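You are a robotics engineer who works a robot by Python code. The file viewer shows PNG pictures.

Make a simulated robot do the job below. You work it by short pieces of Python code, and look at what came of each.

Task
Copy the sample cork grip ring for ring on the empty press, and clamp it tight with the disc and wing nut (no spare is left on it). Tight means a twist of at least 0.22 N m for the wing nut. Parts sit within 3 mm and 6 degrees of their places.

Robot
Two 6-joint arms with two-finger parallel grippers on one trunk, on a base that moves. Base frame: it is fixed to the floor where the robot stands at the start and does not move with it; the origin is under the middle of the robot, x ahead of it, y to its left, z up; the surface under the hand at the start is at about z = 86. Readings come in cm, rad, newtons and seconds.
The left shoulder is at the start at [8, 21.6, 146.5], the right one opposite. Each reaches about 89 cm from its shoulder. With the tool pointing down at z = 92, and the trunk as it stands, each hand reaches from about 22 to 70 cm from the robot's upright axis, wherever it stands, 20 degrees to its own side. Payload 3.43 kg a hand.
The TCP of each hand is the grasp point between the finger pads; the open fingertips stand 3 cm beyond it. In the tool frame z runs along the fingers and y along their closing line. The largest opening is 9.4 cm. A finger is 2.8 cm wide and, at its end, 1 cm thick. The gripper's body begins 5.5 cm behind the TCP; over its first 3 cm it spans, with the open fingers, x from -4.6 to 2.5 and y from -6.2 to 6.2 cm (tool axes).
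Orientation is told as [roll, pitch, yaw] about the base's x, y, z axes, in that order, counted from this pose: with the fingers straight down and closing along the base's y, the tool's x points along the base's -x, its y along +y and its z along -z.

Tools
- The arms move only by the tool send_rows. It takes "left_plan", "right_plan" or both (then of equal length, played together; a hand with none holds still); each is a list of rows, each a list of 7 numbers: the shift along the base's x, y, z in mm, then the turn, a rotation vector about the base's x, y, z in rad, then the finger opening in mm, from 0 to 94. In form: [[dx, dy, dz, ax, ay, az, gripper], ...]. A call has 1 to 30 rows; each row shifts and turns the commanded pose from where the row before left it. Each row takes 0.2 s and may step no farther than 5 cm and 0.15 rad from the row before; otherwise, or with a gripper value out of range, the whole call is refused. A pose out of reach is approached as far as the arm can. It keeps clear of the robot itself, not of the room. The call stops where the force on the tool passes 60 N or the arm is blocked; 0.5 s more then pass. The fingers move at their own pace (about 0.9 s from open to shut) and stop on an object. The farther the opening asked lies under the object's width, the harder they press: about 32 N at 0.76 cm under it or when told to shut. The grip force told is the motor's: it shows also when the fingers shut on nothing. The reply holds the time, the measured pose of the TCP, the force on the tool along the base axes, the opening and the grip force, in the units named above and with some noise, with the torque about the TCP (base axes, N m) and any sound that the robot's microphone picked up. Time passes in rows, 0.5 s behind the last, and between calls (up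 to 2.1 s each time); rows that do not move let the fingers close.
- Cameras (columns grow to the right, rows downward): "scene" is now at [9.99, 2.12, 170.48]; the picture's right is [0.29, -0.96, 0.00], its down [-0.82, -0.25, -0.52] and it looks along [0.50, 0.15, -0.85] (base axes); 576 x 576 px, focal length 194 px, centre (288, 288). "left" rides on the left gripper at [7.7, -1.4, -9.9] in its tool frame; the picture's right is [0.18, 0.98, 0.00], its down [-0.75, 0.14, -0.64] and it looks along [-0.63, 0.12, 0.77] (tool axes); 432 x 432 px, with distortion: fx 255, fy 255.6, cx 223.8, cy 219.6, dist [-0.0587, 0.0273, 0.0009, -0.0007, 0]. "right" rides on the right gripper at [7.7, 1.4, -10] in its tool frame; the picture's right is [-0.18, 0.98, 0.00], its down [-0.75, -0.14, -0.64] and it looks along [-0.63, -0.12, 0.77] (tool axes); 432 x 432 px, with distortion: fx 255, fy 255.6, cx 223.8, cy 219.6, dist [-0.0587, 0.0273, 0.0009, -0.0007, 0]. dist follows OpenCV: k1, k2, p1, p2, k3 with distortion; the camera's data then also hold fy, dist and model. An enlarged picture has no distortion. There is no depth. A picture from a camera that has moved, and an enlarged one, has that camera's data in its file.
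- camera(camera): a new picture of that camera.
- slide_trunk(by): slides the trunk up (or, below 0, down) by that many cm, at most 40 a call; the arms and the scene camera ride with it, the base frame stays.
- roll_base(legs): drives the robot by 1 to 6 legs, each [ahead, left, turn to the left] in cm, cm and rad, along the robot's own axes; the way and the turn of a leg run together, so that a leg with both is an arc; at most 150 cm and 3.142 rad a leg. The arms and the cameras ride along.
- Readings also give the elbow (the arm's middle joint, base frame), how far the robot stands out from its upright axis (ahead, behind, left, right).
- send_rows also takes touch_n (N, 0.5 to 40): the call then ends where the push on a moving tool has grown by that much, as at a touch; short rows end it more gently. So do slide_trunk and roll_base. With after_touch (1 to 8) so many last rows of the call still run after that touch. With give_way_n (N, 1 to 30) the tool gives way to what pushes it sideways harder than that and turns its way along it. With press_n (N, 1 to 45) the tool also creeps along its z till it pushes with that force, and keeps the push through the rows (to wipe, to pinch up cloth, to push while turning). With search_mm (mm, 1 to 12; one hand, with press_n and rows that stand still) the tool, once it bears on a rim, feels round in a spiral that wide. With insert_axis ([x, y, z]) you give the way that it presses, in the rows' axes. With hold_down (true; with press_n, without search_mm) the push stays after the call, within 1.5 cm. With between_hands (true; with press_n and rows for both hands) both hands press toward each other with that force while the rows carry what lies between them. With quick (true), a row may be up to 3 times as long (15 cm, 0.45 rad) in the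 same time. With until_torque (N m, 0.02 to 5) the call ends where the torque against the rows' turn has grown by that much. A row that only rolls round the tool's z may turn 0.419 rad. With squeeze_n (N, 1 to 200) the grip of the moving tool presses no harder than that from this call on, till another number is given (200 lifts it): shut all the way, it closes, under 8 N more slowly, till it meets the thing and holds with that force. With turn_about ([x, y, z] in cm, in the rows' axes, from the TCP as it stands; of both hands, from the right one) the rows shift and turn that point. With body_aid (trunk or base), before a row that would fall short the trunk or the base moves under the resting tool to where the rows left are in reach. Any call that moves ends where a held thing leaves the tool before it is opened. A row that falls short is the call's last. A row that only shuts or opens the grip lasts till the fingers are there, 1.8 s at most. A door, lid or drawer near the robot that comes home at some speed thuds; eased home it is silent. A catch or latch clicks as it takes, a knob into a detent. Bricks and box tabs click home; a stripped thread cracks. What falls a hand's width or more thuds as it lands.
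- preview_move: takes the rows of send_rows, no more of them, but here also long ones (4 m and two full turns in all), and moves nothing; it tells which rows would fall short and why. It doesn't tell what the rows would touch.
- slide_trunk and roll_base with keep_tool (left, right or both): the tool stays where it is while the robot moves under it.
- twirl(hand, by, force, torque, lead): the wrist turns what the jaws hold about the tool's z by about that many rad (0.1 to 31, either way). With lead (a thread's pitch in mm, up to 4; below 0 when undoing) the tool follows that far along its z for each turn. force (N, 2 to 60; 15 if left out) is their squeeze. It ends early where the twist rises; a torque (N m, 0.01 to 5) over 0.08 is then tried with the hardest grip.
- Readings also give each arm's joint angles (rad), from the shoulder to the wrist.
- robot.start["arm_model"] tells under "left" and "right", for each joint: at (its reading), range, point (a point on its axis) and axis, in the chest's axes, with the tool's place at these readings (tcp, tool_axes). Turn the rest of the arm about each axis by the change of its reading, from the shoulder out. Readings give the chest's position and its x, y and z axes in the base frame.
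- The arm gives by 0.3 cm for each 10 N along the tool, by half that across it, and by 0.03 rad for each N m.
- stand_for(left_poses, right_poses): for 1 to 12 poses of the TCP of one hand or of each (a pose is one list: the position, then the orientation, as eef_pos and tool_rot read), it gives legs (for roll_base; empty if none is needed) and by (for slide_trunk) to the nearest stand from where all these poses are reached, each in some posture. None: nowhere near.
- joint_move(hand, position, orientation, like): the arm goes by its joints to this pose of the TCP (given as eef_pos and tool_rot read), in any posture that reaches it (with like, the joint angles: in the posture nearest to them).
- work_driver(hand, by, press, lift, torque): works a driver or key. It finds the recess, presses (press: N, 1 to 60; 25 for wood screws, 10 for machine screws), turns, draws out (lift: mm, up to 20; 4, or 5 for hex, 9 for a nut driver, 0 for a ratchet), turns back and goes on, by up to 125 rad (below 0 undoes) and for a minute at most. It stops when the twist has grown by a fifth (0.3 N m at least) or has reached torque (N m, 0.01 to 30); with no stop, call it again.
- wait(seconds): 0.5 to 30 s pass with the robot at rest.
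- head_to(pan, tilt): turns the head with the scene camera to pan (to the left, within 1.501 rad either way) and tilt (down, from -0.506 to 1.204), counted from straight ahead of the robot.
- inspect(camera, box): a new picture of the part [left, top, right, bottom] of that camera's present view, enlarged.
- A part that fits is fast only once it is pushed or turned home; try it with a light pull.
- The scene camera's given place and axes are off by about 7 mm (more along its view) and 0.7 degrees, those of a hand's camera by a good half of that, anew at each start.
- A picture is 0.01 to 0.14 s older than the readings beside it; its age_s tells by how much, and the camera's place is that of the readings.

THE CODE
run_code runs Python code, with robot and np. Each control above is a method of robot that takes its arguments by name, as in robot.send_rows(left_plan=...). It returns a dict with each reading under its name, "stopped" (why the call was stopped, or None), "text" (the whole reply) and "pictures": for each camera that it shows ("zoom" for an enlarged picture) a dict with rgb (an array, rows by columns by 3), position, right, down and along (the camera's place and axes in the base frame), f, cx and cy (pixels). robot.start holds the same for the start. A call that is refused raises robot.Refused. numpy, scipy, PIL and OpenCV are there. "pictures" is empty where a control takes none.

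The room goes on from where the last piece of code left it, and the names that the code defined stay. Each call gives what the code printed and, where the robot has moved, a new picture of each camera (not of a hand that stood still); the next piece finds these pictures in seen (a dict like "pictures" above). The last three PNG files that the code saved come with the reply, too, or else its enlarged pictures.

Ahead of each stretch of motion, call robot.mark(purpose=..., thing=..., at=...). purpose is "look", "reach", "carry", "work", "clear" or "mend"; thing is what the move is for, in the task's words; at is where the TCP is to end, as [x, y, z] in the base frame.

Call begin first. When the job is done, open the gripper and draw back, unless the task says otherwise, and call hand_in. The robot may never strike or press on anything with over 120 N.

Request:
begin()

```text
The code runs in /workdir/runs/start0.
time: 0.0
left_eef_pos: [46.95, 26.96, 100.04]
left_tool_rot: [0.001, 0.0, 0.001]
left_force: [0.1, -1.4, -0.3]
left_torque: [0.01, -0.01, -0.02]
left_grip_width: 9.41
left_gripper_force: 0.1
left_joint angles: [0.136, 0.14, 0.0, 1.845, 0.0, -1.986, -0.136]
left_elbow: [16.5, 22.85, 111.23]
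right_eef_pos: [57.16, -16.71, 99.92]
right_tool_rot: [0.001, 0.0, 0.001]
right_force: [-0.5, -0.1, 0.0]
right_torque: [-0.01, 0.02, 0.0]
right_grip_width: 9.41
right_gripper_force: 0.1
right_joint angles: [-0.098, 0.415, 0.0, 1.452, 0.0, -1.868, 0.098]
right_elbow: [25.87, -19.87, 114.86]
trunk travel left (down, up): [-79.6, 4.4]
robot x, y, heading: [-0.11, -0.0, 0.0]
stands out: [61.8, 33.2, 33.1, 30.4]
chest position: [0.12, -0.03, 146.45]
chest axes: [[1.0, 0.0, -0.0002], [0.0, 1.0, 0.0], [0.0002, 0.0, 1.0]]
head pan, tilt: [0.295, 1.021]
at 0 s; pictures: scene, right, left
```

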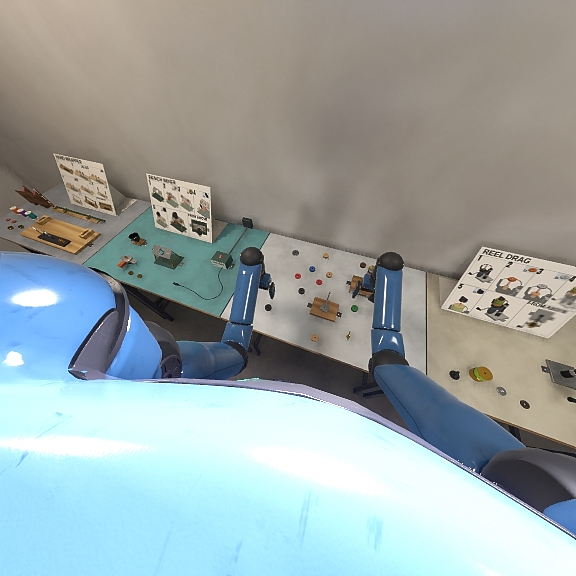

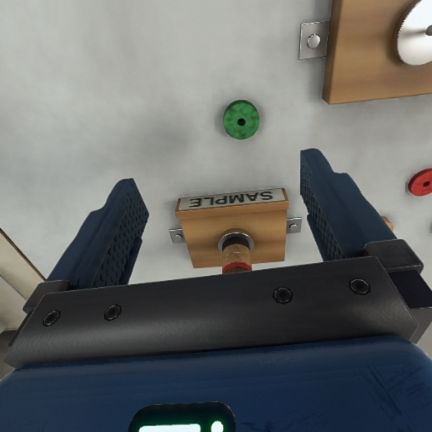

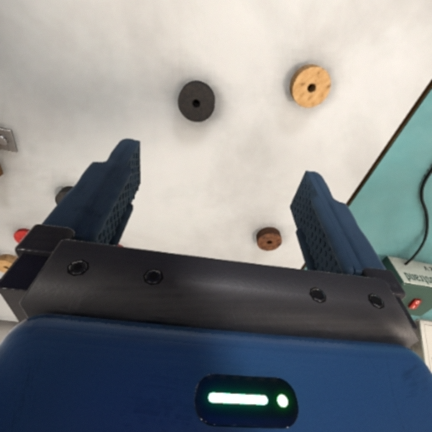

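```python
r=robot.inspect(camera="scene", box=[255,235,405,385])
print(r['text'])
z=r['pictures']['zoom']; print({k:v for k,v in z.items() if k!='rgb'}, z['rgb'].shape)
print(robot.start.keys())
for k,v in robot.start['pictures'].items():
    print(k,{a:b for a,b in v.items() if a!='rgb'})
print(robot.start['arm_model'])
```

```text
3.84 times; it has an f, cx and cy of its own
{'position': array([  9.99,   2.12, 170.48]), 'right': array([ 0.2911, -0.9567,  0.    ]), 'down': array([-0.8157, -0.2482, -0.5225]), 'along': array([ 0.4999,  0.1522, -0.8526]), 'f': 743.9, 'cx': 126.7, 'cy': 203.5, 'age_s': 0.036} (576, 576, 3)
dict_keys(['stopped', 'text', 'time', 'left_eef_pos', 'left_tool_rot', 'left_force', 'left_torque', 'left_grip_width', 'left_gripper_force', 'left_joint angles', 'left_elbow', 'right_eef_pos', 'right_tool_rot', 'right_force', 'right_torque', 'right_grip_width', 'right_gripper_force', 'right_joint angles', 'right_elbow', 'trunk travel left (down, up)', 'robot x, y, heading', 'stands out', 'chest position', 'chest axes', 'head pan, tilt', 'pictures', 'arm_model'])
scene {'position': array([  9.99,   2.12, 170.48]), 'right': array([ 0.2911, -0.9567,  0.    ]), 'down': array([-0.8157, -0.2482, -0.5225]), 'along': array([ 0.4999,  0.1522, -0.8526]), 'f': 193.7, 'cx': 288.0, 'cy': 288.0, 'age_s': 0.036}
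right {'position': array([ 49.67, -15.24, 109.85]), 'right': array([ 1.830e-01,  9.831e-01, -1.000e-04]), 'down': array([ 0.7535, -0.1401,  0.6423]), 'along': array([ 0.6314, -0.1177, -0.7664]), 'f': 255.0, 'cx': 223.8, 'cy': 219.6, 'fy': 255.6, 'dist': array([-0.0587,  0.0273,  0.0009, -0.0007,  0.    ]), 'model': 'radial', 'age_s': 0.033}
left {'position': array([ 39.22,  25.55, 109.86]), 'right': array([-0.1833,  0.9831,  0.    ]), 'down': array([0.7539, 0.1406, 0.6417]), 'along': array([ 0.6308,  0.1176, -0.767 ]), 'f': 255.0, 'cx': 223.8, 'cy': 219.6, 'fy': 255.6, 'dist': array([-0.0587,  0.0273,  0.0009, -0.0007,  0.    ]), 'model': 'radial', 'age_s': 0.045}
{'left': {'at': [0.13579, 0.14015, 0.0, 1.84569, 0.0, -1.98584, -0.13579], 'range': [[-1.8675, 1.8675], [-1.15192, 2.16421], [0.0, 0.0], [0.03491, 2.56563], [-2.86234, 2.86234], [-2.00713, 2.00713], [-3.00197, 3.00197]], 'point': [[7.96, 21.56, 10.21], [7.97, 21.56, 0.02], [9.47, 21.77, -10.74], [16.62, 22.74, -35.35], [27.32, 24.2, -34.63], [46.89, 26.88, -25.92], [46.89, 26.88, -32.92]], 'axis': [[-0.0002, 0.0, 1.0], [0.1353, -0.9908, 0.0], [0.0, 0.0, 0.0], [0.1353, -0.9908, 0.0], [-0.9066, -0.1238, -0.4034], [0.1353, -0.9908, 0.0], [-0.0002, -0.0001, 1.0]], 'slides': [False, False, False, False, False, False, False], 'tcp': [46.9, 26.88, -46.42], 'tool_axes': [[-1.0, 0.0, -0.0002], [0.0, 1.0, 0.0001], [0.0002, 0.0001, -1.0]]}, 'right': {'at': [-0.09774, 0.41486, 0.0, 1.45194, 0.0, -1.8668, 0.09774], 'range': [[-1.8675, 1.8675], [-1.15192, 2.16421], [0.0, 0.0], [0.03491, 2.56563], [-2.86234, 2.86234], [-2.00713, 2.00713], [-3.00197, 3.00197]], 'point': [[7.96, -21.57, 10.21], [7.97, -21.57, 0.02], [12.33, -21.14, -9.93], [25.88, -19.81, -31.65], [36.63, -18.76, -32.22], [57.19, -16.74, -25.92], [57.19, -16.74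, -32.92]], 'axis': [[0.0002, 0.0, -1.0], [0.0976, -0.9952, 0.0], [0.0, 0.0, 0.0], [0.0976, -0.9952, 0.0], [0.9519, 0.0933, 0.2919], [0.0976, -0.9952, 0.0001], [0.0002, 0.0, -1.0]], 'slides': [False, False, False, False, False, False, False], 'tcp': [57.19, -16.74, -46.42], 'tool_axes': [[-1.0, 0.0001, -0.0002], [0.0001, 1.0, 0.0], [0.0002, 0.0, -1.0]]}}
at 0 s; pictures: 002_zoom.png
```

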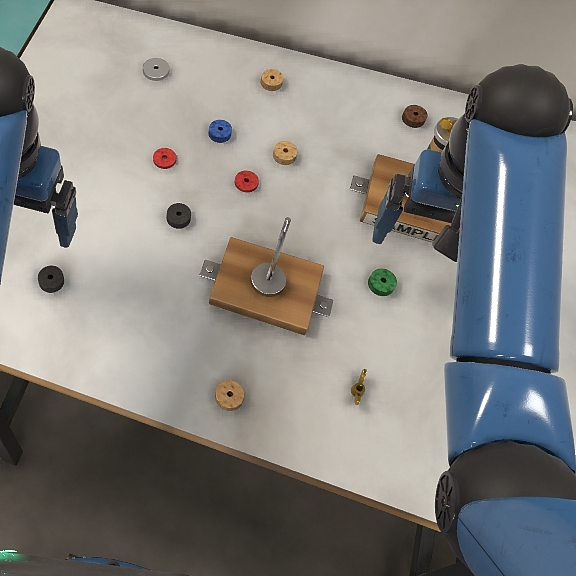

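```python
from PIL import Image
import cv2
def zoom(cam, box, name=None):
    r=robot.inspect(camera=cam, box=box)
    z=r['pictures']['zoom']
    if name: Image.fromarray(z['rgb']).save(name)
    return z
Z={}
Z['a']=zoom('scene',[285,243,345,303],'a.png')
Z['b']=zoom('scene',[335,250,395,310],'b.png')
Z['c']=zoom('scene',[300,285,365,350],'c.png')
```

```text
at 0 s; pictures: a.png, b.png, c.png
```

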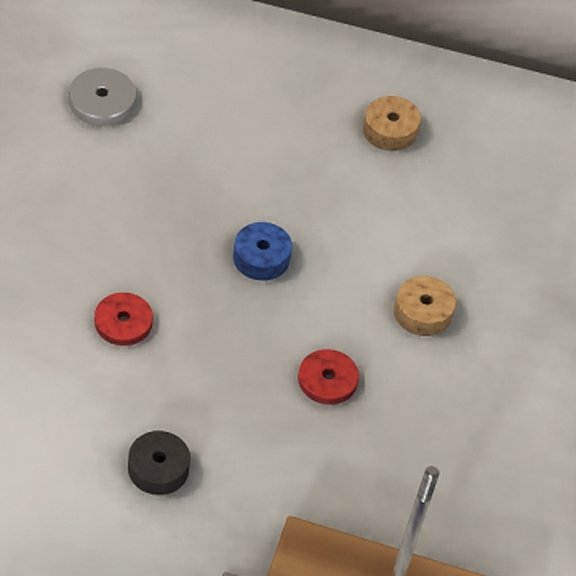

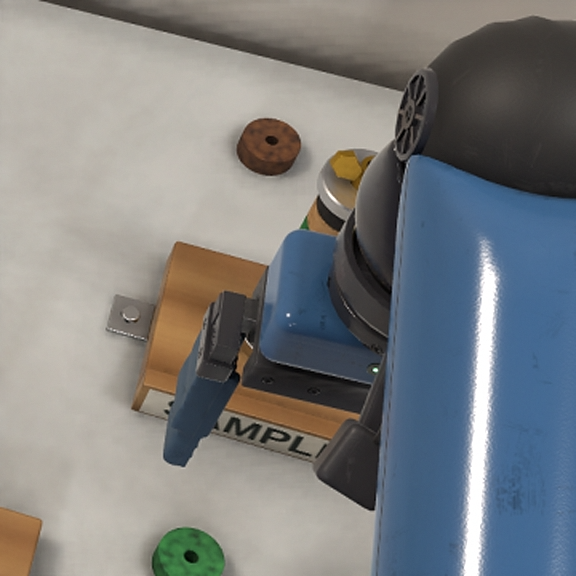

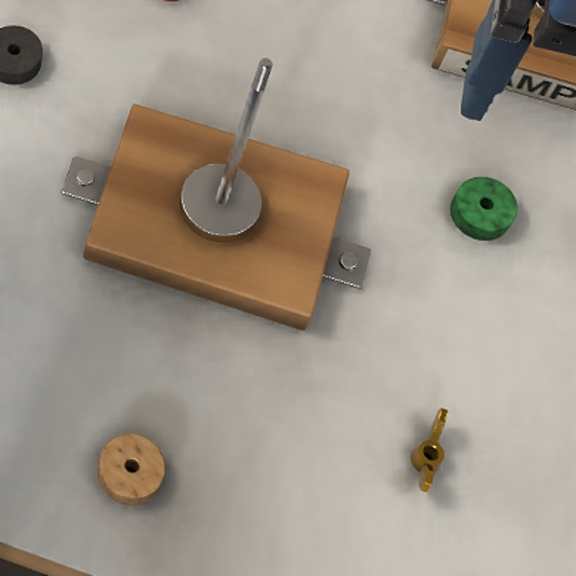

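```python
Z['d']=zoom('right',[165,170,305,310],'a.png')
Z['e']=zoom('left',[160,40,370,250],'b.png')
Z['f']=zoom('scene',[225,240,325,340],'c.png')
```

```text
at 0 s; pictures: a.png, b.png, c.png
```

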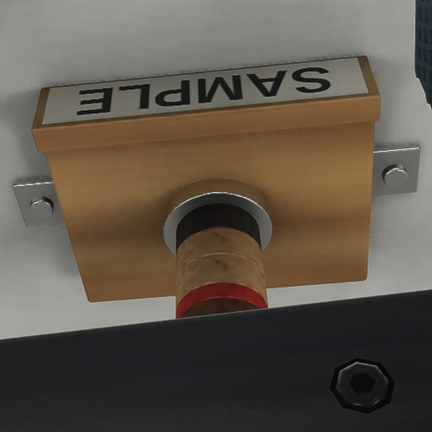

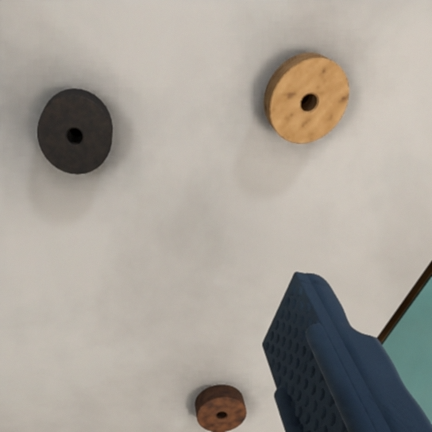

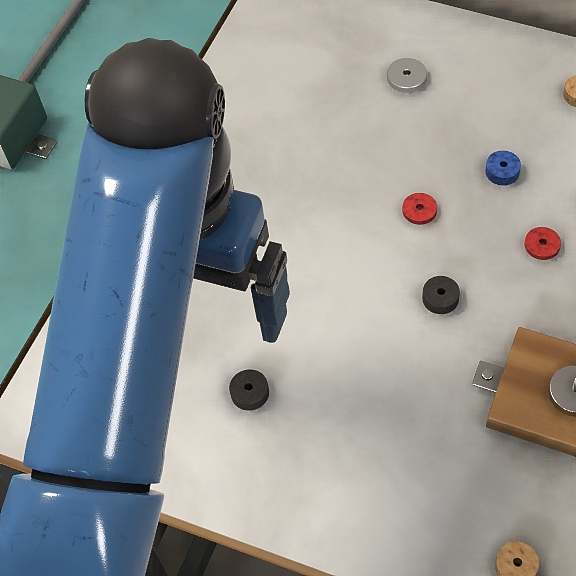

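```python
def ray(c,u,v):
    fx=c['f']; fy=c.get('fy',fx)
    if 'dist' in c and c['dist'] is not None:
        K=np.array([[fx,0,c['cx']],[0,fy,c['cy']],[0,0,1.]])
        x,y=cv2.undistortPoints(np.array([[[u,v]]],float),K,np.array(c['dist'],float)).ravel()
    else:
        x=(u-c['cx'])/fx; y=(v-c['cy'])/fy
    d=c['right']*x+c['down']*y+c['along']
    return np.array(c['position'],float), d/np.linalg.norm(d)
def onz(c,u,v,z):
    p,d=ray(c,u,v); return p+d*(z-p[2])/d[2]
def proj(c,P):
    q=np.array(P,float)-c['position']
    X=np.array([q@c['right'],q@c['down'],q@c['along']])
    x,y=X[0]/X[2],X[1]/X[2]
    if 'dist' in c and c['dist'] is not None:
        k1,k2,p1,p2,k3=c['dist']; r2=x*x+y*y
        s=1+k1*r2+k2*r2*r2+k3*r2**3
        x,y=x*s+2*p1*x*y+p2*(r2+2*x*x), y*s+p1*(r2+2*y*y)+2*p2*x*y
    return np.array([c['cx']+c['f']*x, c['cy']+c.get('fy',c['f'])*y])
def tri(obs):
    A=np.zeros((3,3));b=np.zeros(3)
    for c,u,v in obs:
        p,d=ray(c,u,v); M=np.eye(3)-np.outer(d,d); A+=M; b+=M@p
    X=np.linalg.solve(A,b)
    return X,[np.round(np.linalg.norm(np.cross(X-ray(c,u,v)[0],ray(c,u,v)[1])),2) for c,u,v in obs]
np.set_printoptions(precision=2,suppress=True)
S0=robot.start['pictures']
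for n,(c,u,v,h) in dict(disc=(Z['a'],102,92,86.6),corkA=(Z['a'],393,117,87.3),blue=(Z['a'],263,245,87.3),redA=(Z['a'],123.5,316,86.6),corkB=(Z['a'],426,300,87.3),redB=(Z['a'],329,374,86.6),blackA=(Z['a'],159,457,87.3),
   brownA=(Z['b'],271,141,87.3),green=(Z['c'],486,203,87.3),corkC=(Z['c'],132,466,87.3),nut=(Z['c'],430,453,87.3),rodbase=(Z['c'],222,199,89),blackB=(Z['f'],248.5,387,87.3),
   blackB_l=(Z['e'],74,135,87.3),corkD=(Z['e'],310,102,87.3),brownB=(Z['e'],222,414,87.3),green_r=(S0['right'],241,122,87.3)).items():
    print(n,onz(c,u,v,h))
print(tri([(Z['c'],486,203),(S0['right'],241,122)]))
print(tri([(Z['f'],248.5,387),(Z['e'],74,135)]))
print('bolt press',tri([(Z['c'],349,260),(S0['right'],314,41)]))
print('bolt sample',tri([(Z['b'],130,313),(Z['d'],396,177)]))
for h in (95,97,99,101,103): print(onz(Z['c'],265,63,h))
```

```text
disc [83.17 19.84 86.6 ]
corkA [85.65  2.87 87.3 ]
blue [74.3   8.01 87.3 ]
redA [67.85 14.29 86.6 ]
corkB [73.22 -1.4  87.3 ]
redB [67.39  2.67 86.6 ]
blackA [59.27 10.04 87.3 ]
brownA [ 84.89 -17.83  87.3 ]
green [ 57.4  -16.55  87.3 ]
corkC [37.95 -1.6  87.3 ]
nut [ 42.86 -15.52  87.3 ]
rodbase [52.63 -2.89 89.  ]
blackB [45.8  22.88 87.3 ]
blackB_l [45.63 24.36 87.3 ]
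corkD [42.66 33.54 87.3 ]
brownB [60.24 35.3  87.3 ]
green_r [ 57.53 -15.17  87.3 ]
(array([ 56.03, -15.52,  90.44]), [np.float64(0.51), np.float64(0.51)])
(array([47.1 , 23.99, 83.39]), [np.float64(0.38), np.float64(0.38)])
bolt press (array([52.  , -9.61, 88.17]), [np.float64(0.55), np.float64(0.55)])
bolt sample (array([ 68.91, -11.26,  89.73]), [np.float64(0.18), np.float64(0.18)])
[57.67 -3.12 95.  ]
[56.41 -2.98 97.  ]
[55.14 -2.84 99.  ]
[ 53.88  -2.71 101.  ]
[ 52.62  -2.57 103.  ]
at 0 s; pictures: none, as the robot has not moved
```

```python
from scipy.spatial.transform import Rotation as Rot
R0=np.diag([-1.,1,-1])
def Rtool(rpy): return Rot.from_euler('xyz',rpy).as_matrix()@R0
st=robot.start
for hand,poses in (('left',[[52.6,-1.5,108],[52.6,-1.5,98],[45.6,24.4,89.3],[42.7,33.5,89.3],[60.2,35.3,89.3],[67.9,15.7,89.2],[67.4,4,89.2],[74.3,9.4,89.3],[83.2,21.2,89.2]]),('right',[[52.6,-1.5,108],[38,0,89.3],[43,-14,89.3],[57.5,-15.2,89.3],[73.2,0,89.3],[40,-20,100],[85,-16.4,89.3]])):
    for p in poses:
        d=(np.array(p)-st[hand+'_eef_pos'])*10
        r=robot.preview_move(**{hand+'_plan':[list(d)+[0,0,0,94]]})
        print(hand,p,r['text'])
        print('   ',robot.stand_for(**{hand+'_poses':[p+[0,0,0]]})['text'])
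```

```text
left [52.6, -1.5, 108] left hand would fall short: row 1 (row 1: joint 5 at its end (1 is at the shoulder); short by 25.8 cm and 0.0 rad; no clear posture reaches the last pose from here; it does with the base -10.0 cm ahead and 0.0 to the left; it does with the tool turned by [-0.262, 0.0, 0.0] rad about the base axes; with body_aid the robot looks for a place from which the rows are in reach)
    legs: [[-7.5, -7.5, 0.0]]
by: 0.0
left [52.6, -1.5, 98] every row is in reach
    legs: [[7.5, 0.0, 0.0]]
by: 0.0
left [45.6, 24.4, 89.3] every row is in reach
    legs: []
by: 0.0
left [42.7, 33.5, 89.3] every row is in reach
    legs: []
by: 0.0
left [60.2, 35.3, 89.3] every row is in reach
    legs: [[7.5, 0.0, 0.0]]
by: -10.0
left [67.9, 15.7, 89.2] left hand would fall short: row 1 (row 1: the arm is stretched; short by 2.4 cm and 0.0 rad; the last pose is in reach with the trunk moved by -5.0 cm; with body_aid the robot looks for a place from which the rows are in reach)
    legs: [[15.0, 0.0, 0.0]]
by: -10.0
left [67.4, 4, 89.2] left hand would fall short: row 1 (row 1: the arm is stretched; short by 4.3 cm and 0.0 rad; the last pose is in reach with the trunk moved by -10.0 cm; with body_aid the robot looks for a place from which the rows are in reach)
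    legs: [[15.0, 0.0, 0.0]]
by: -10.0
left [74.3, 9.4, 89.3] left hand would fall short: row 1 (row 1: the arm is stretched; short by 9.3 cm and 0.0 rad; the last pose is in reach with the trunk moved by -25.0 cm; with body_aid the robot looks for a place from which the rows are in reach)
    legs: [[15.0, 0.0, 0.0], [0.0, 0.0, -0.262]]
by: -10.0
left [83.2, 21.2, 89.2] left hand would fall short: row 1 (row 1: the arm is stretched; short by 15.9 cm and 0.0 rad; no clear posture reaches the last pose from here; it does with the base 20.0 cm ahead and 0.0 to the left and the trunk moved by -15.0; with body_aid the robot looks for a place from which the rows are in reach)
    legs: [[15.0, 0.0, 0.0], [0.0, 0.0, -0.262]]
by: -20.0
right [52.6, -1.5, 108] right hand would fall short: row 1 (row 1: joint 5 at its end (1 is at the shoulder); short by 7.5 cm and 0.0 rad; no clear posture reaches the last pose from here; it does with the base -7.1 cm ahead and 7.1 to the left; it does with the tool turned by [0.262, 0.0, 0.0] rad about the base axes; with body_aid the robot looks for a place from which the rows are in reach)
    legs: [[-7.5, 7.5, 0.0]]
by: 0.0
right [38, 0, 89.3] every row is in reach
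    legs: []
by: 0.0
right [43, -14, 89.3] every row is in reach
    legs: []
by: 0.0
right [57.5, -15.2, 89.3] every row is in reach
    legs: [[7.5, 0.0, 0.0]]
by: -10.0
right [73.2, 0, 89.3] right hand would fall short: row 1 (row 1: the arm is stretched; short by 10.6 cm and 0.0 rad; no clear posture reaches the last pose from here; it does with the base 10.0 cm ahead and 0.0 to the left and the trunk moved by -15.0; with body_aid the robot looks for a place from which the rows are in reach)
    legs: [[15.0, 7.5, 0.0], [0.0, 0.0, 0.262]]
by: -10.0
right [40, -20, 100] every row is in reach
    legs: []
by: 0.0
right [85, -16.4, 89.3] right hand would fall short: row 1 (row 1: the arm is stretched; short by 17.1 cm and 0.0 rad; no clear posture reaches the last pose from here; it does with the base 20.0 cm ahead and 0.0 to the left and the trunk moved by -15.0; with body_aid the robot looks for a place from which the rows are in reach)
    legs: [[15.0, -7.5, 0.0], [0.0, 0.0, 1.047]]
by: -10.0
at 0 s; pictures: scene
```

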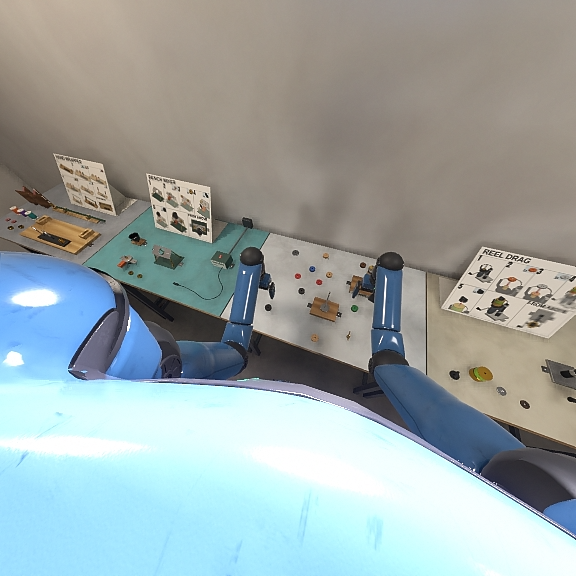

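```python
from scipy.interpolate import CubicSpline, PchipInterpolator
last=dict(robot.start)
cmd={h:dict(p=np.array(last[h+'_eef_pos'],float),R=Rot.from_euler('xyz',[0,0,0]),g=94.) for h in ('left','right')}
LOG=[]
def show(r,hands=('left','right')):
    print('t',r['time'],'stopped',r['stopped'],'chest',r['chest position'])
    for h in hands:
        print(h,'pos',list(r[h+'_eef_pos']),'rot',list(r[h+'_tool_rot']),'F',list(r[h+'_force']),'T',list(r[h+'_torque']),'w',r[h+'_grip_width'],'gf',r[h+'_gripper_force'],'| cmd',cmd[h]['p'])
def path_rows(h,pts,rpy=None,g=None,n=None,v=14.,gfrom=0.0,rotspan=(0,1)):
    """smooth path from the commanded pose through pts (cm); v = mean speed cm/s"""
    P=np.vstack([cmd[h]['p']]+[np.array(p,float) for p in pts])
    s=np.r_[0,np.cumsum(np.maximum(np.linalg.norm(np.diff(P,axis=0),axis=1),1e-6))]
    f=PchipInterpolator(s/s[-1],P)
    Ra=cmd[h]['R']; Rb=Ra if rpy is None else Rot.from_euler('xyz',rpy)
    rv=(Rb*Ra.inv()).as_rotvec()
    if n is None: n=int(max(2,np.ceil(s[-1]/v/0.2),np.ceil(np.linalg.norm(rv)/0.09/(rotspan[1]-rotspan[0]))))
    t=np.linspace(0,1,n+1); u=3*t**2-2*t**3
    tr=np.clip((t-rotspan[0])/(rotspan[1]-rotspan[0]),0,1); ur=3*tr**2-2*tr**3
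    Q=f(u); rows=[]
    for i in range(n):
        gg=cmd[h]['g'] if (g is None or t[i+1]<=gfrom) else g
        rows.append([float(x) for x in list((Q[i+1]-Q[i])*10)+list(rv*(ur[i+1]-ur[i]))+[gg]])
    return rows
def hold_rows(h,n,g=None): return [[0,0,0,0,0,0,cmd[h]['g'] if g is None else g] for _ in range(n)]
def adv(h,rows):
    for w in rows:
        cmd[h]['p']=cmd[h]['p']+np.array(w[:3])/10; cmd[h]['R']=Rot.from_rotvec(w[3:6])*cmd[h]['R']; cmd[h]['g']=w[6]
def sync(h,r=None):
    r=r or last
    cmd[h]['p']=np.array(r[h+'_eef_pos'],float); cmd[h]['R']=Rot.from_euler('xyz',r[h+'_tool_rot'])
def send(left=None,right=None,**kw):
    global last
    a={}
    if left is not None and right is not None:
        n=max(len(left),len(right))
        left=left+[[0,0,0,0,0,0,left[-1][6]]]*(n-len(left)); right=right+[[0,0,0,0,0,0,right[-1][6]]]*(n-len(right))
    if left is not None: a['left_plan']=left
    if right is not None: a['right_plan']=right
    r=robot.send_rows(**a,**kw); last=r; LOG.append(r)
    hs=[]
    for h,rows in (('left',left),('right',right)):
        if rows is not None:
            adv(h,rows); hs.append(h)
            if r['stopped']: sync(h,r)
    show(r,hs)
    return r
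tgt=[39,-15,100]
rows=path_rows('right',[tgt],[0,-0.35,0.3],g=60)
print(len(rows),robot.preview_move(right_plan=rows)['text'])
```

```text
7 every row is in reach
at 0 s; pictures: scene
```

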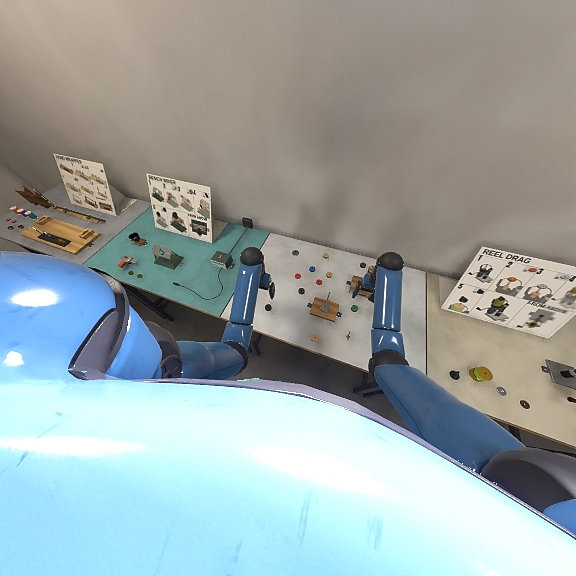

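```python
robot.mark(purpose="look",thing="sample cork grip",at=tgt)
r=send(right=rows)
Z['s1']=zoom('scene',[350,260,386,296],'a.png')
Z['all1']=zoom('scene',[290,240,430,380],'b.png')
```

```text
t 1.9 stopped None chest [0.12, -0.02, 146.45]
right pos [39.14, -14.97, 99.99] rot [0.002, -0.353, 0.296] F [0.1, 0.3, -1.1] T [-0.01, 0.0, 0.01] w 5.98 gf 0.0 | cmd [ 39. -15. 100.]
at 2 s; pictures: scene, right, a.png, b.png
```

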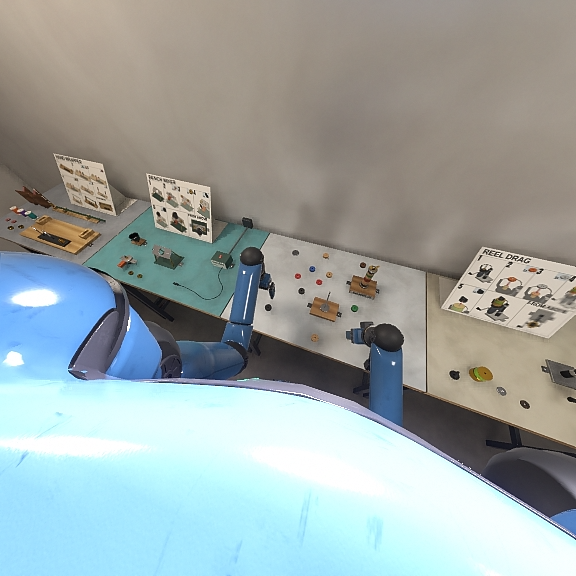

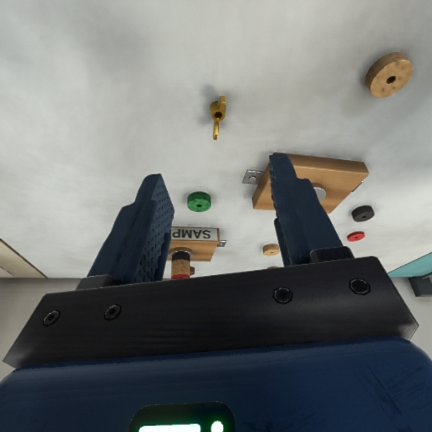

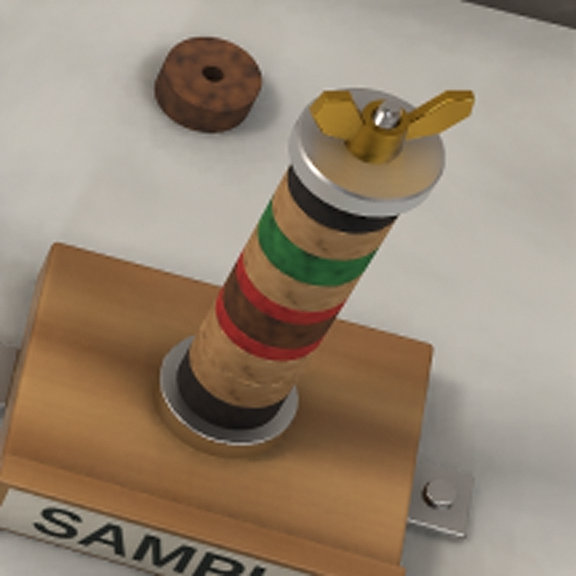

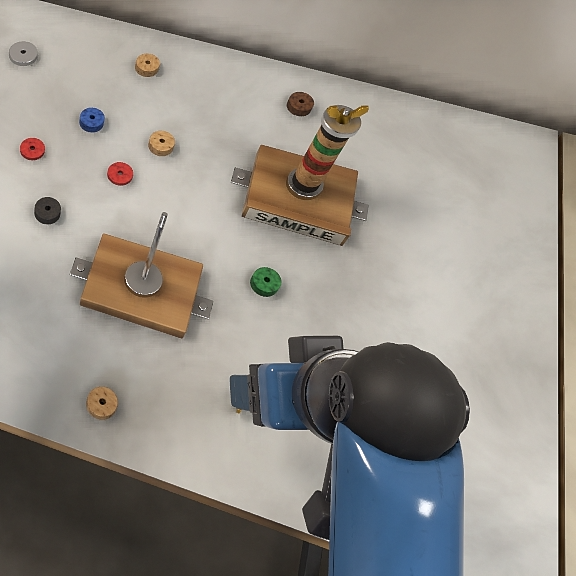

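```python
S1=dict(seen); R1=last
Z['r1s']=zoom('right',[150,215,222,287],'a.png')
Z['lb']=zoom('left',[240,210,300,270],'b.png')
Z['r1n']=zoom('right',[182,80,254,152],'c.png')
print({k:v for k,v in Z['s1'].items() if k!='rgb'})
```

```text
{'position': array([  9.99,   2.12, 170.48]), 'right': array([ 0.29, -0.96,  0.  ]), 'down': array([-0.82, -0.25, -0.52]), 'along': array([ 0.5 ,  0.15, -0.85]), 'f': 3099.6, 'cx': -992.0, 'cy': 448.0, 'age_s': 0.032}
at 2 s; pictures: a.png, b.png, c.png
```

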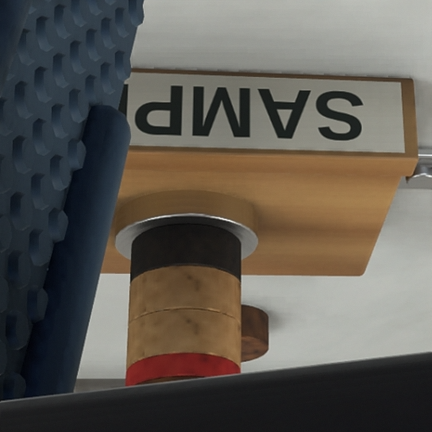

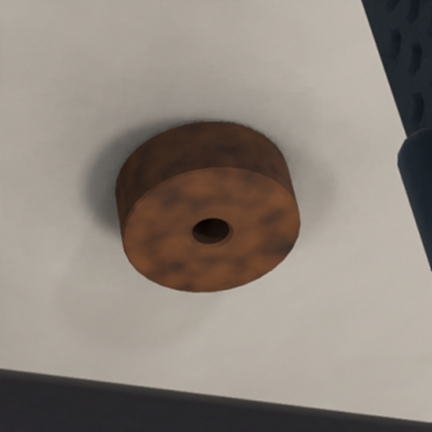

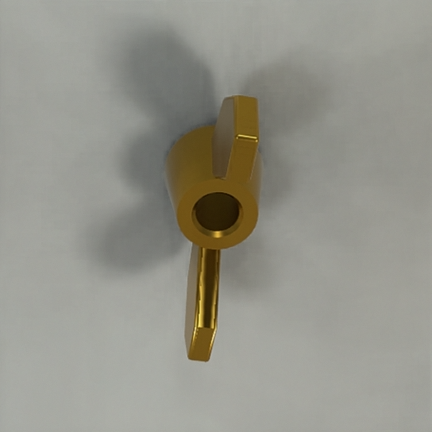

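```python
OBJ=dict(disc=[83.17,19.84,86.6],corkA=[85.65,2.87,87.3],blue=[74.3,8.01,87.3],redA=[67.85,14.29,86.6],corkB=[73.22,-1.4,87.3],redB=[67.39,2.67,86.6],blackA=[59.27,10.04,87.3],brownA=[84.89,-17.83,87.3],green=[57.4,-16.55,87.3],corkC=[37.95,-1.6,87.3],blackB=[45.8,22.88,87.3],rodbase=[52.63,-2.89,89],rodtop=[52.62,-2.57,103])
def zoom_at(cam,c,P,half,name=None):
    u,v=proj(c,P); H,W=c['rgb'].shape[:2]
    l=int(np.clip(round(u-half),0,W-2*half)); t=int(np.clip(round(v-half),0,H-2*half))
    z=zoom(cam,[l,t,l+2*half,t+2*half],name); z['cam']=cam; return z
def montage(ims,cols,size=288,name='a.png',labels=None):
    rows_=int(np.ceil(len(ims)/cols)); M=np.zeros((rows_*size,cols*size,3),np.uint8)
    for i,im in enumerate(ims):
        t=cv2.resize(np.ascontiguousarray(im),(size,size),interpolation=cv2.INTER_AREA)
        if labels: cv2.putText(t,labels[i],(4,16),cv2.FONT_HERSHEY_SIMPLEX,0.5,(255,0,255),1)
        M[i//cols*size:(i//cols+1)*size,i%cols*size:(i%cols+1)*size]=t
    Image.fromarray(M).save(name)
SZ={}
for n,P in OBJ.items():
    try: SZ[n]=zoom_at('scene',S1['scene'],P,8)
    except robot.Refused as e: print(e); break
montage([z['rgb'] for z in SZ.values()],5,240,labels=list(SZ))
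```

```text
at 2 s; pictures: a.png
```

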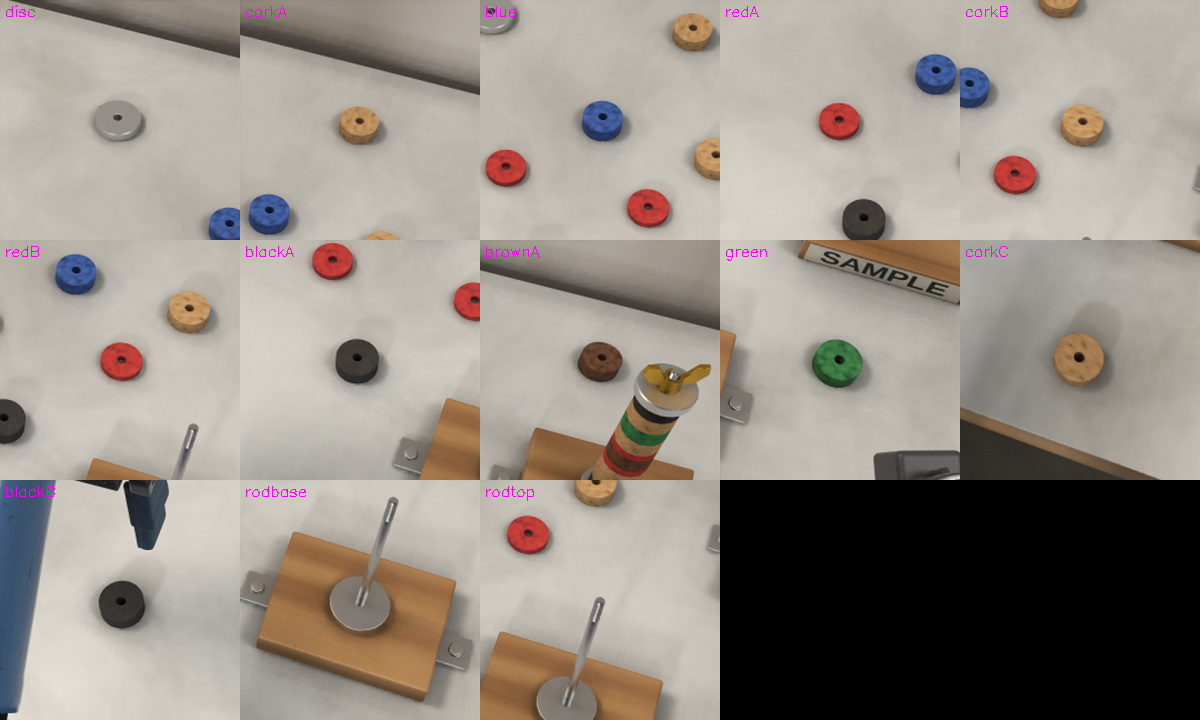

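```python
from scipy import ndimage as ndi
from scipy.optimize import least_squares
cl=robot.camera(camera='left')['pictures']['left']; cr=robot.camera(camera='right')['pictures']['right']
def zoom_px(cam,u,v,half,name=None,W=432):
    l=int(np.clip(round(u-half),0,W-2*half)); t=int(np.clip(round(v-half),0,W-2*half))
    z=zoom(cam,[l,t,l+2*half,t+2*half],name); z['cam']=cam; return z
LZ={n:zoom_px('left',u,v,32) for n,(u,v) in dict(blackB=(196,102),corkD=(311,87),brownB=(269,239),blackA=(62,193),redB=(22,235),bolt=(10,138)).items()}
RZ={n:zoom_px('right',u,v,32) for n,(u,v) in dict(corkC=(389,76),green=(199,202),blackA=(363,213),redB=(355,236),corkB=(271,250),bolt=(253,177)).items()}
montage([z['rgb'] for z in list(LZ.values())],3,432,'a.png',labels=list(LZ))
montage([z['rgb'] for z in list(RZ.values())],3,432,'b.png',labels=list(RZ))
for n,P in OBJ.items(): print(n,proj(cl,np.array(P)+[0,1.4,0]),proj(cr,np.array(P)+[0,1.4,0]))
```

```text
disc [154.96 318.52] [342.99 262.84]
corkA [ 57.54 319.07] [274.77 270.98]
blue [ 75.08 284.63] [314.56 251.83]
redA [115.25 258.13] [358.19 234.38]
corkB [  6.32 272.44] [272.6  250.39]
redB [ 26.25 244.63] [302.56 233.51]
blackA [ 68.46 207.84] [366.28 213.65]
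brownA [-76.99 305.32] [188.29 272.03]
green [-288.33  143.66] [198.65 204.48]
corkC [-485.37 -318.48] [393.27  73.89]
blackB [194.85 104.86] [527.93 156.37]
rodbase [-121.58  135.84] [310.5  196.08]
rodtop [-1210.85   318.81] [346.76 312.98]
at 2 s; pictures: a.png, b.png
```

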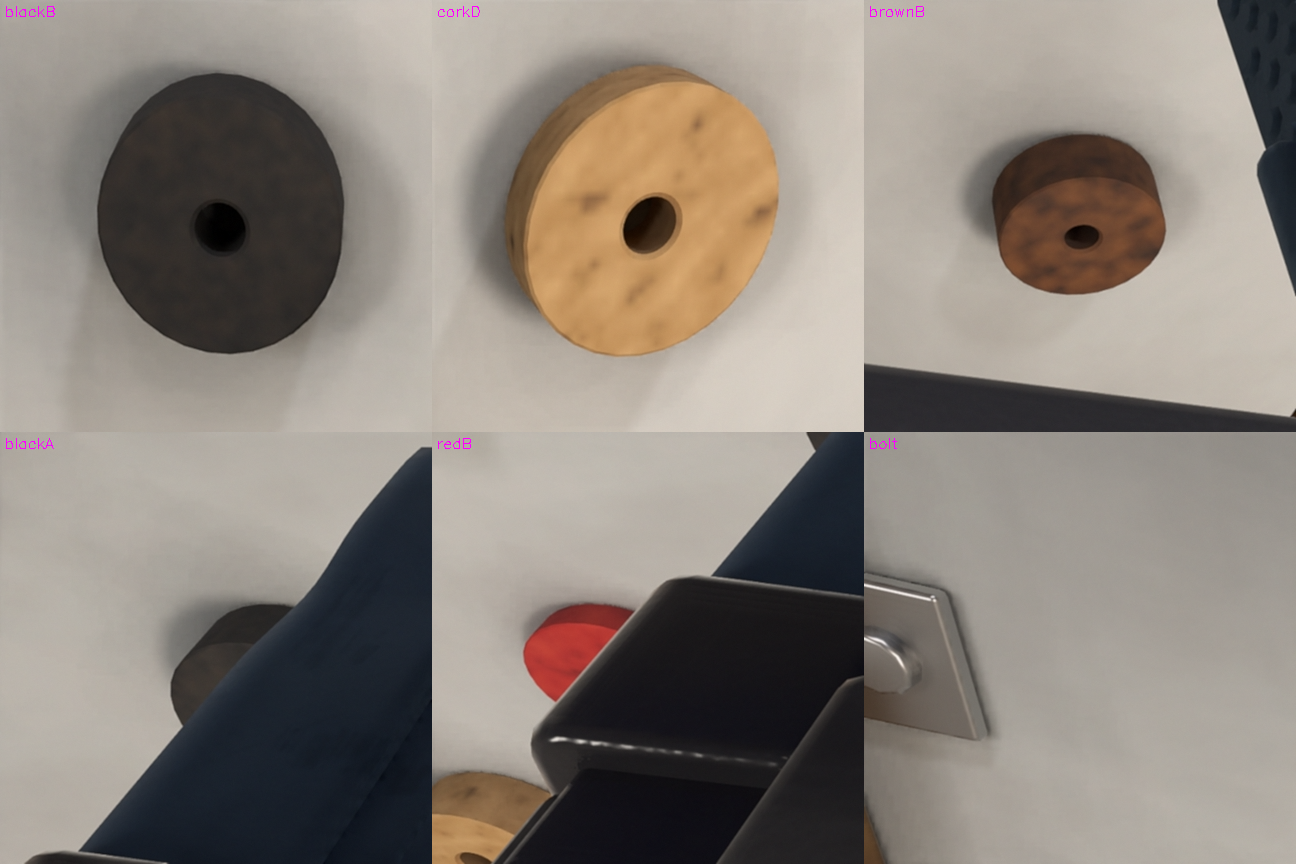

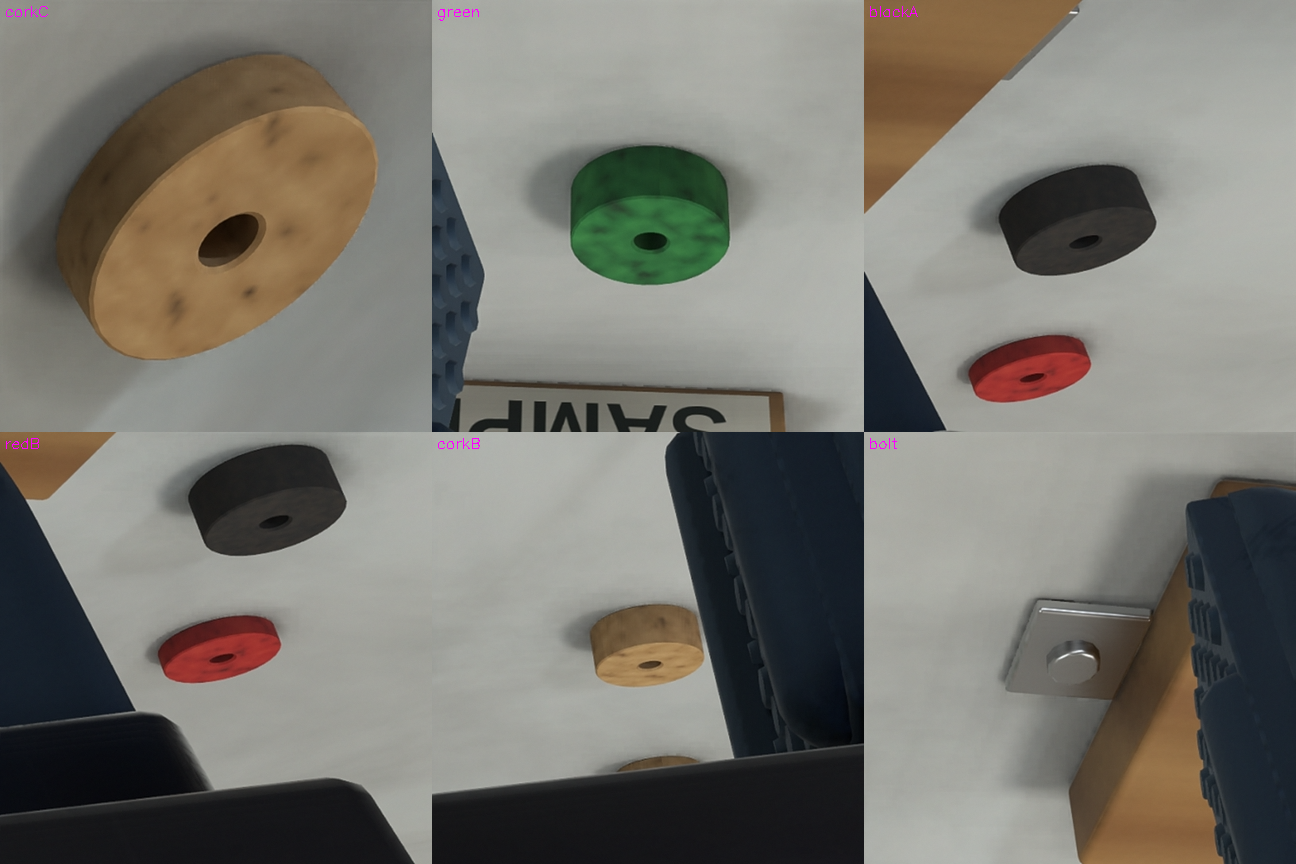

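```python
RZ['redA']=RZ.pop('redB')
np.set_printoptions(precision=4,suppress=True)
for z in [S0['left'],Z['e'],cl,LZ['blackB'],LZ['corkD']]: print(z['position'],z['right'],z['along'],z['f'],z['cx'],z['cy'],z.get('fy'))
for z in [S1['right'],cr,RZ['green'],RZ['corkC']]: print(z['position'],z['right'],z['along'],z['f'],z['cx'],z['cy'])
rr=robot.camera(camera='left'); print(rr['text'], rr.keys())
print(last['text'])
np.set_printoptions(precision=2,suppress=True)
```

```text
[ 39.22  25.55 109.86] [-0.1833  0.9831  0.    ] [ 0.6308  0.1176 -0.767 ] 255.0 223.8 219.6 255.6
[ 39.22  25.55 109.86] [-0.1833  0.9831  0.    ] [ 0.6308  0.1176 -0.767 ] 508.2 130.2 370.0 None
[ 39.22  25.54 109.86] [-0.1834  0.9831  0.    ] [ 0.6306  0.1176 -0.7671] 255.0 223.8 219.6 255.6
[ 39.22  25.54 109.86] [-0.1834  0.9831  0.    ] [ 0.6306  0.1176 -0.7671] 1658.5 400.0 991.4 None
[ 39.22  25.54 109.86] [-0.1834  0.9831  0.    ] [ 0.6306  0.1176 -0.7671] 1627.2 -354.6 1080.5 None
[ 28.54 -16.61 106.68] [-0.1235  0.9901  0.0667] [ 0.8528  0.1403 -0.5031] 255.0 223.8 219.6
[ 28.54 -16.61 106.68] [-0.1235  0.9901  0.0667] [ 0.8528  0.1403 -0.5031] 255.0 223.8 219.6
[ 28.54 -16.61 106.68] [-0.1235  0.9901  0.0667] [ 0.8528  0.1403 -0.5031] 1713.5 383.2 334.8
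[ 28.54 -16.61 106.68] [-0.1235  0.9901  0.0667] [ 0.8528  0.1403 -0.5031] 1625.2 -870.1 1158.4
taken dict_keys(['stopped', 'text', 'taken', 'pictures'])
time: 1.9
left_eef_pos: [46.95, 26.95, 100.04]
left_tool_rot: [0.001, 0.0, 0.001]
left_force: [0.3, -0.3, 0.3]
left_torque: [0.0, 0.01, -0.02]
left_grip_width: 9.41
left_gripper_force: 0.1
left_joint angles: [0.136, 0.14, 0.0, 1.845, 0.0, -1.986, -0.136]
left_elbow: [16.49, 22.58, 111.25]
right_eef_pos: [39.14, -14.97, 99.99]
right_tool_rot: [0.002, -0.353, 0.296]
right_force: [0.1, 0.3, -1.1]
right_torque: [-0.01, 0.0, 0.01]
right_grip_width: 5.98
right_gripper_force: 0.0
right_joint angles: [-0.182, -0.265, 0.0, 2.232, 0.042, -1.616, -0.106]
right_elbow: [2.37, -22.72, 110.56]
right joints allow a turn about the tool's z of: [2.967, -2.793]
trunk travel left (down, up): [-79.6, 4.4]
robot x, y, heading: [-0.11, -0.0, 0.0]
stands out: [51.5, 33.2, 33.1, 30.4]
chest position: [0.12, -0.02, 146.45]
chest axes: [[1.0, 0.0, -0.0002], [0.0, 1.0, 0.0], [0.0002, 0.0, 1.0]]
head pan, tilt: [0.295, 1.021]
at 2 s; pictures: none, as the robot has not moved
```

```python
def projN(c,P):
    q=np.atleast_2d(P)-c['position']; zz=q@c['along']
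    x=q@c['right']/zz; y=q@c['down']/zz
    if c.get('dist') is not None:
        k1,k2,p1,p2,k3=c['dist']; r2=x*x+y*y; s=1+k1*r2+k2*r2*r2+k3*r2**3
        x,y=x*s+2*p1*x*y+p2*(r2+2*x*x), y*s+p1*(r2+2*y*y)+2*p2*x*y
    return np.c_[c['cx']+c['f']*x, c['cy']+(c.get('fy') or c['f'])*y]
def raysN(c,uv):
    uv=np.atleast_2d(np.array(uv,float)); fx=c['f']; fy=c.get('fy') or fx
    if c.get('dist') is not None:
        K=np.array([[fx,0,c['cx']],[0,fy,c['cy']],[0,0,1.]])
        xy=cv2.undistortPoints(uv[:,None,:].copy(),K,np.array(c['dist'],float))[:,0]
    else: xy=np.c_[(uv[:,0]-c['cx'])/fx,(uv[:,1]-c['cy'])/fy]
    return xy[:,:1]*c['right']+xy[:,1:]*c['down']+c['along']
def circ(C,r,n=120,ax=None):
    a=np.linspace(0,2*np.pi,n,endpoint=False); e=np.c_[np.cos(a),np.sin(a),0*a]
    if ax is not None: e=Rot.align_vectors([ax],[[0,0,1]])[0].apply(e)
    return np.array(C)+r*e
def sil(c,C,r,h,n=90,ax=None):
    a=np.array([0,0,1.]) if ax is None else np.array(ax)/np.linalg.norm(ax)
    U=np.vstack([projN(c,circ(C,r,240,ax)),projN(c,circ(np.array(C)-h*a,r,240,ax))])
    H=U[cv2.convexHull(U.astype(np.float32),returnPoints=False).ravel()]
    return H
def resample(H,n):
    H2=np.vstack([H,H[:1]]); s=np.r_[0,np.cumsum(np.linalg.norm(np.diff(H2,axis=0),axis=1))]
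    t=np.linspace(0,s[-1],n,endpoint=False); Q=np.c_[np.interp(t,s,H2[:,0]),np.interp(t,s,H2[:,1])]
    T=np.roll(Q,-1,0)-np.roll(Q,1,0); N=np.c_[T[:,1],-T[:,0]]; N/=np.linalg.norm(N,axis=1)[:,None]
    if ((Q-Q.mean(0))*N).sum()<0: N=-N
    return Q,N
def edges(c,H,w=10,n=90,sig=1.2,minval=2.0):
    Q,N=resample(H,n); t=np.arange(-w,w+.01,.25)
    im=c['rgb'].astype(np.float32); im=cv2.GaussianBlur(im,(0,0),sig)
    X=Q[:,None,:]+t[None,:,None]*N[:,None,:]
    V=np.stack([ndi.map_coordinates(im[...,k],[X[...,1]-.5,X[...,0]-.5],order=3,mode='nearest') for k in range(3)],-1)
    G=np.linalg.norm(np.gradient(V,.25,axis=1),axis=2); i=G.argmax(1)
    E=X[np.arange(n),i]; Hh,W=im.shape[:2]
    ok=(i>0)&(i<len(t)-1)&(G.max(1)>minval)&(E.min(1)>2)&(E.max(1)<W-2)
    return E[ok]
def sdist(H,E):
    A=H; B=np.roll(H,-1,0); D=B-A; L=np.linalg.norm(D,axis=1); k=L>1e-6; A,D,L=A[k],D[k],L[k]
    N=np.c_[D[:,1],-D[:,0]]/L[:,None]
    if ((A-A.mean(0))*N).sum()<0: N=-N
    return ((E[:,None,:]-A[None])*N[None]).sum(2).max(1)
def fitcyl(c,C,r,h,free=('x','y','r','h'),ws=(14,6,4),mask=None):
    val=dict(x=C[0],y=C[1],z=C[2],r=r,h=h)
    def HH(p):
        v=dict(val); v.update(zip(free,p)); return sil(c,[v['x'],v['y'],v['z']],v['r'],v['h'])
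    p=np.array([val[k] for k in free])
    for w in ws:
        E=edges(c,HH(p),w)
        if mask is not None: E=E[mask(E)]
        p=least_squares(lambda p:sdist(HH(p),E),p,loss='cauchy',f_scale=0.7,diff_step=None,x_scale=0.1).x
    d=sdist(HH(p),E); val.update(zip(free,p))
    return val,E[abs(d)<1.5],HH(p)
def overlay(c,Hs,Es=()):
    im=np.ascontiguousarray(c['rgb']).copy()
    for H in Hs: cv2.polylines(im,[np.round((H-.5)*16).astype(np.int32)],True,(0,255,255),1,cv2.LINE_AA,4)
    for E in Es:
        for e in E: cv2.circle(im,(int(e[0]),int(e[1])),1,(255,0,255),-1)
    return im
OBS=[]; ims=[]
TH=lambda n: 0.635 if n[:3]=='red' else (0.6 if n=='disc' else 1.27)
def addobs(n,c,cam,view,C,r=1.59):
    v,E,H=fitcyl(c,C,r,TH(n)); print(cam,view,n,{k:round(float(x),2) for k,x in v.items()},len(E))
    OBS.append(dict(n=n,c=c,cam=cam,view=view,E=E)); ims.append(overlay(c,[H,projN(c,circ([v['x'],v['y'],v['z']],0.37))],[E]))
for n in list(OBJ)[:11]: addobs(n,SZ[n],'scene','s0',OBJ[n],1.9 if n=='disc' else 1.59)
for n,(u,v) in dict(blackB=(220,227),corkD=(220,224),brownB=(218,238)).items(): addobs(n,LZ[n],'left','l0',onz(LZ[n],u,v,87.3))
for n,(u,v) in dict(corkC=(231,241),green=(218,242),blackA=(222,242),redA=(223,226),corkB=(218,233)).items(): addobs(n,RZ[n],'right','r1',onz(RZ[n],u,v,86+TH(n)))
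addobs('green',S0['right'],'right','r0',onz(S0['right'],241,122,87.3))
montage(ims,5,288)
```

```text
scene s0 disc {'x': 83.11, 'y': 19.8, 'z': 86.6, 'r': 2.01, 'h': 0.01} 77
scene s0 corkA {'x': 85.68, 'y': 2.83, 'z': 87.3, 'r': 1.61, 'h': 1.21} 80
scene s0 blue {'x': 74.32, 'y': 7.97, 'z': 87.3, 'r': 1.61, 'h': 1.17} 90
scene s0 redA {'x': 67.84, 'y': 14.25, 'z': 86.6, 'r': 1.61, 'h': 0.54} 90
scene s0 corkB {'x': 73.27, 'y': -1.45, 'z': 87.3, 'r': 1.61, 'h': 1.22} 86
scene s0 redB {'x': 67.4, 'y': 2.65, 'z': 86.6, 'r': 1.61, 'h': 0.57} 90
scene s0 blackA {'x': 59.27, 'y': 10.0, 'z': 87.3, 'r': 1.61, 'h': 1.16} 90
scene s0 brownA {'x': 84.95, 'y': -17.9, 'z': 87.3, 'r': 1.61, 'h': 1.2} 90
scene s0 green {'x': 57.36, 'y': -16.61, 'z': 87.3, 'r': 1.62, 'h': 1.19} 90
scene s0 corkC {'x': 37.96, 'y': -1.6, 'z': 87.3, 'r': 1.59, 'h': 0.08} 89
scene s0 blackB {'x': 45.82, 'y': 22.85, 'z': 87.3, 'r': 1.6, 'h': 1.18} 90
left l0 blackB {'x': 45.69, 'y': 24.4, 'z': 87.3, 'r': 1.56, 'h': 1.16} 90
left l0 corkD {'x': 42.69, 'y': 33.5, 'z': 87.3, 'r': 1.56, 'h': 1.18} 83
left l0 brownB {'x': 60.34, 'y': 35.28, 'z': 87.3, 'r': 1.55, 'h': 1.15} 90
right r1 corkC {'x': 38.48, 'y': -0.02, 'z': 87.27, 'r': 1.61, 'h': 1.26} 74
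right r1 green {'x': 57.78, 'y': -15.04, 'z': 87.27, 'r': 1.61, 'h': 1.24} 90
right r1 blackA {'x': 60.38, 'y': 11.78, 'z': 87.27, 'r': 1.62, 'h': 1.27} 90
right r1 redA {'x': 69.27, 'y': 16.15, 'z': 86.64, 'r': 1.62, 'h': 0.64} 90
right r1 corkB {'x': 74.44, 'y': 0.2, 'z': 87.27, 'r': 1.7, 'h': 1.23} 81
right r0 green {'x': 57.54, 'y': -15.14, 'z': 87.3, 'r': 1.61, 'h': 0.95} 90
at 2 s; pictures: a.png
```

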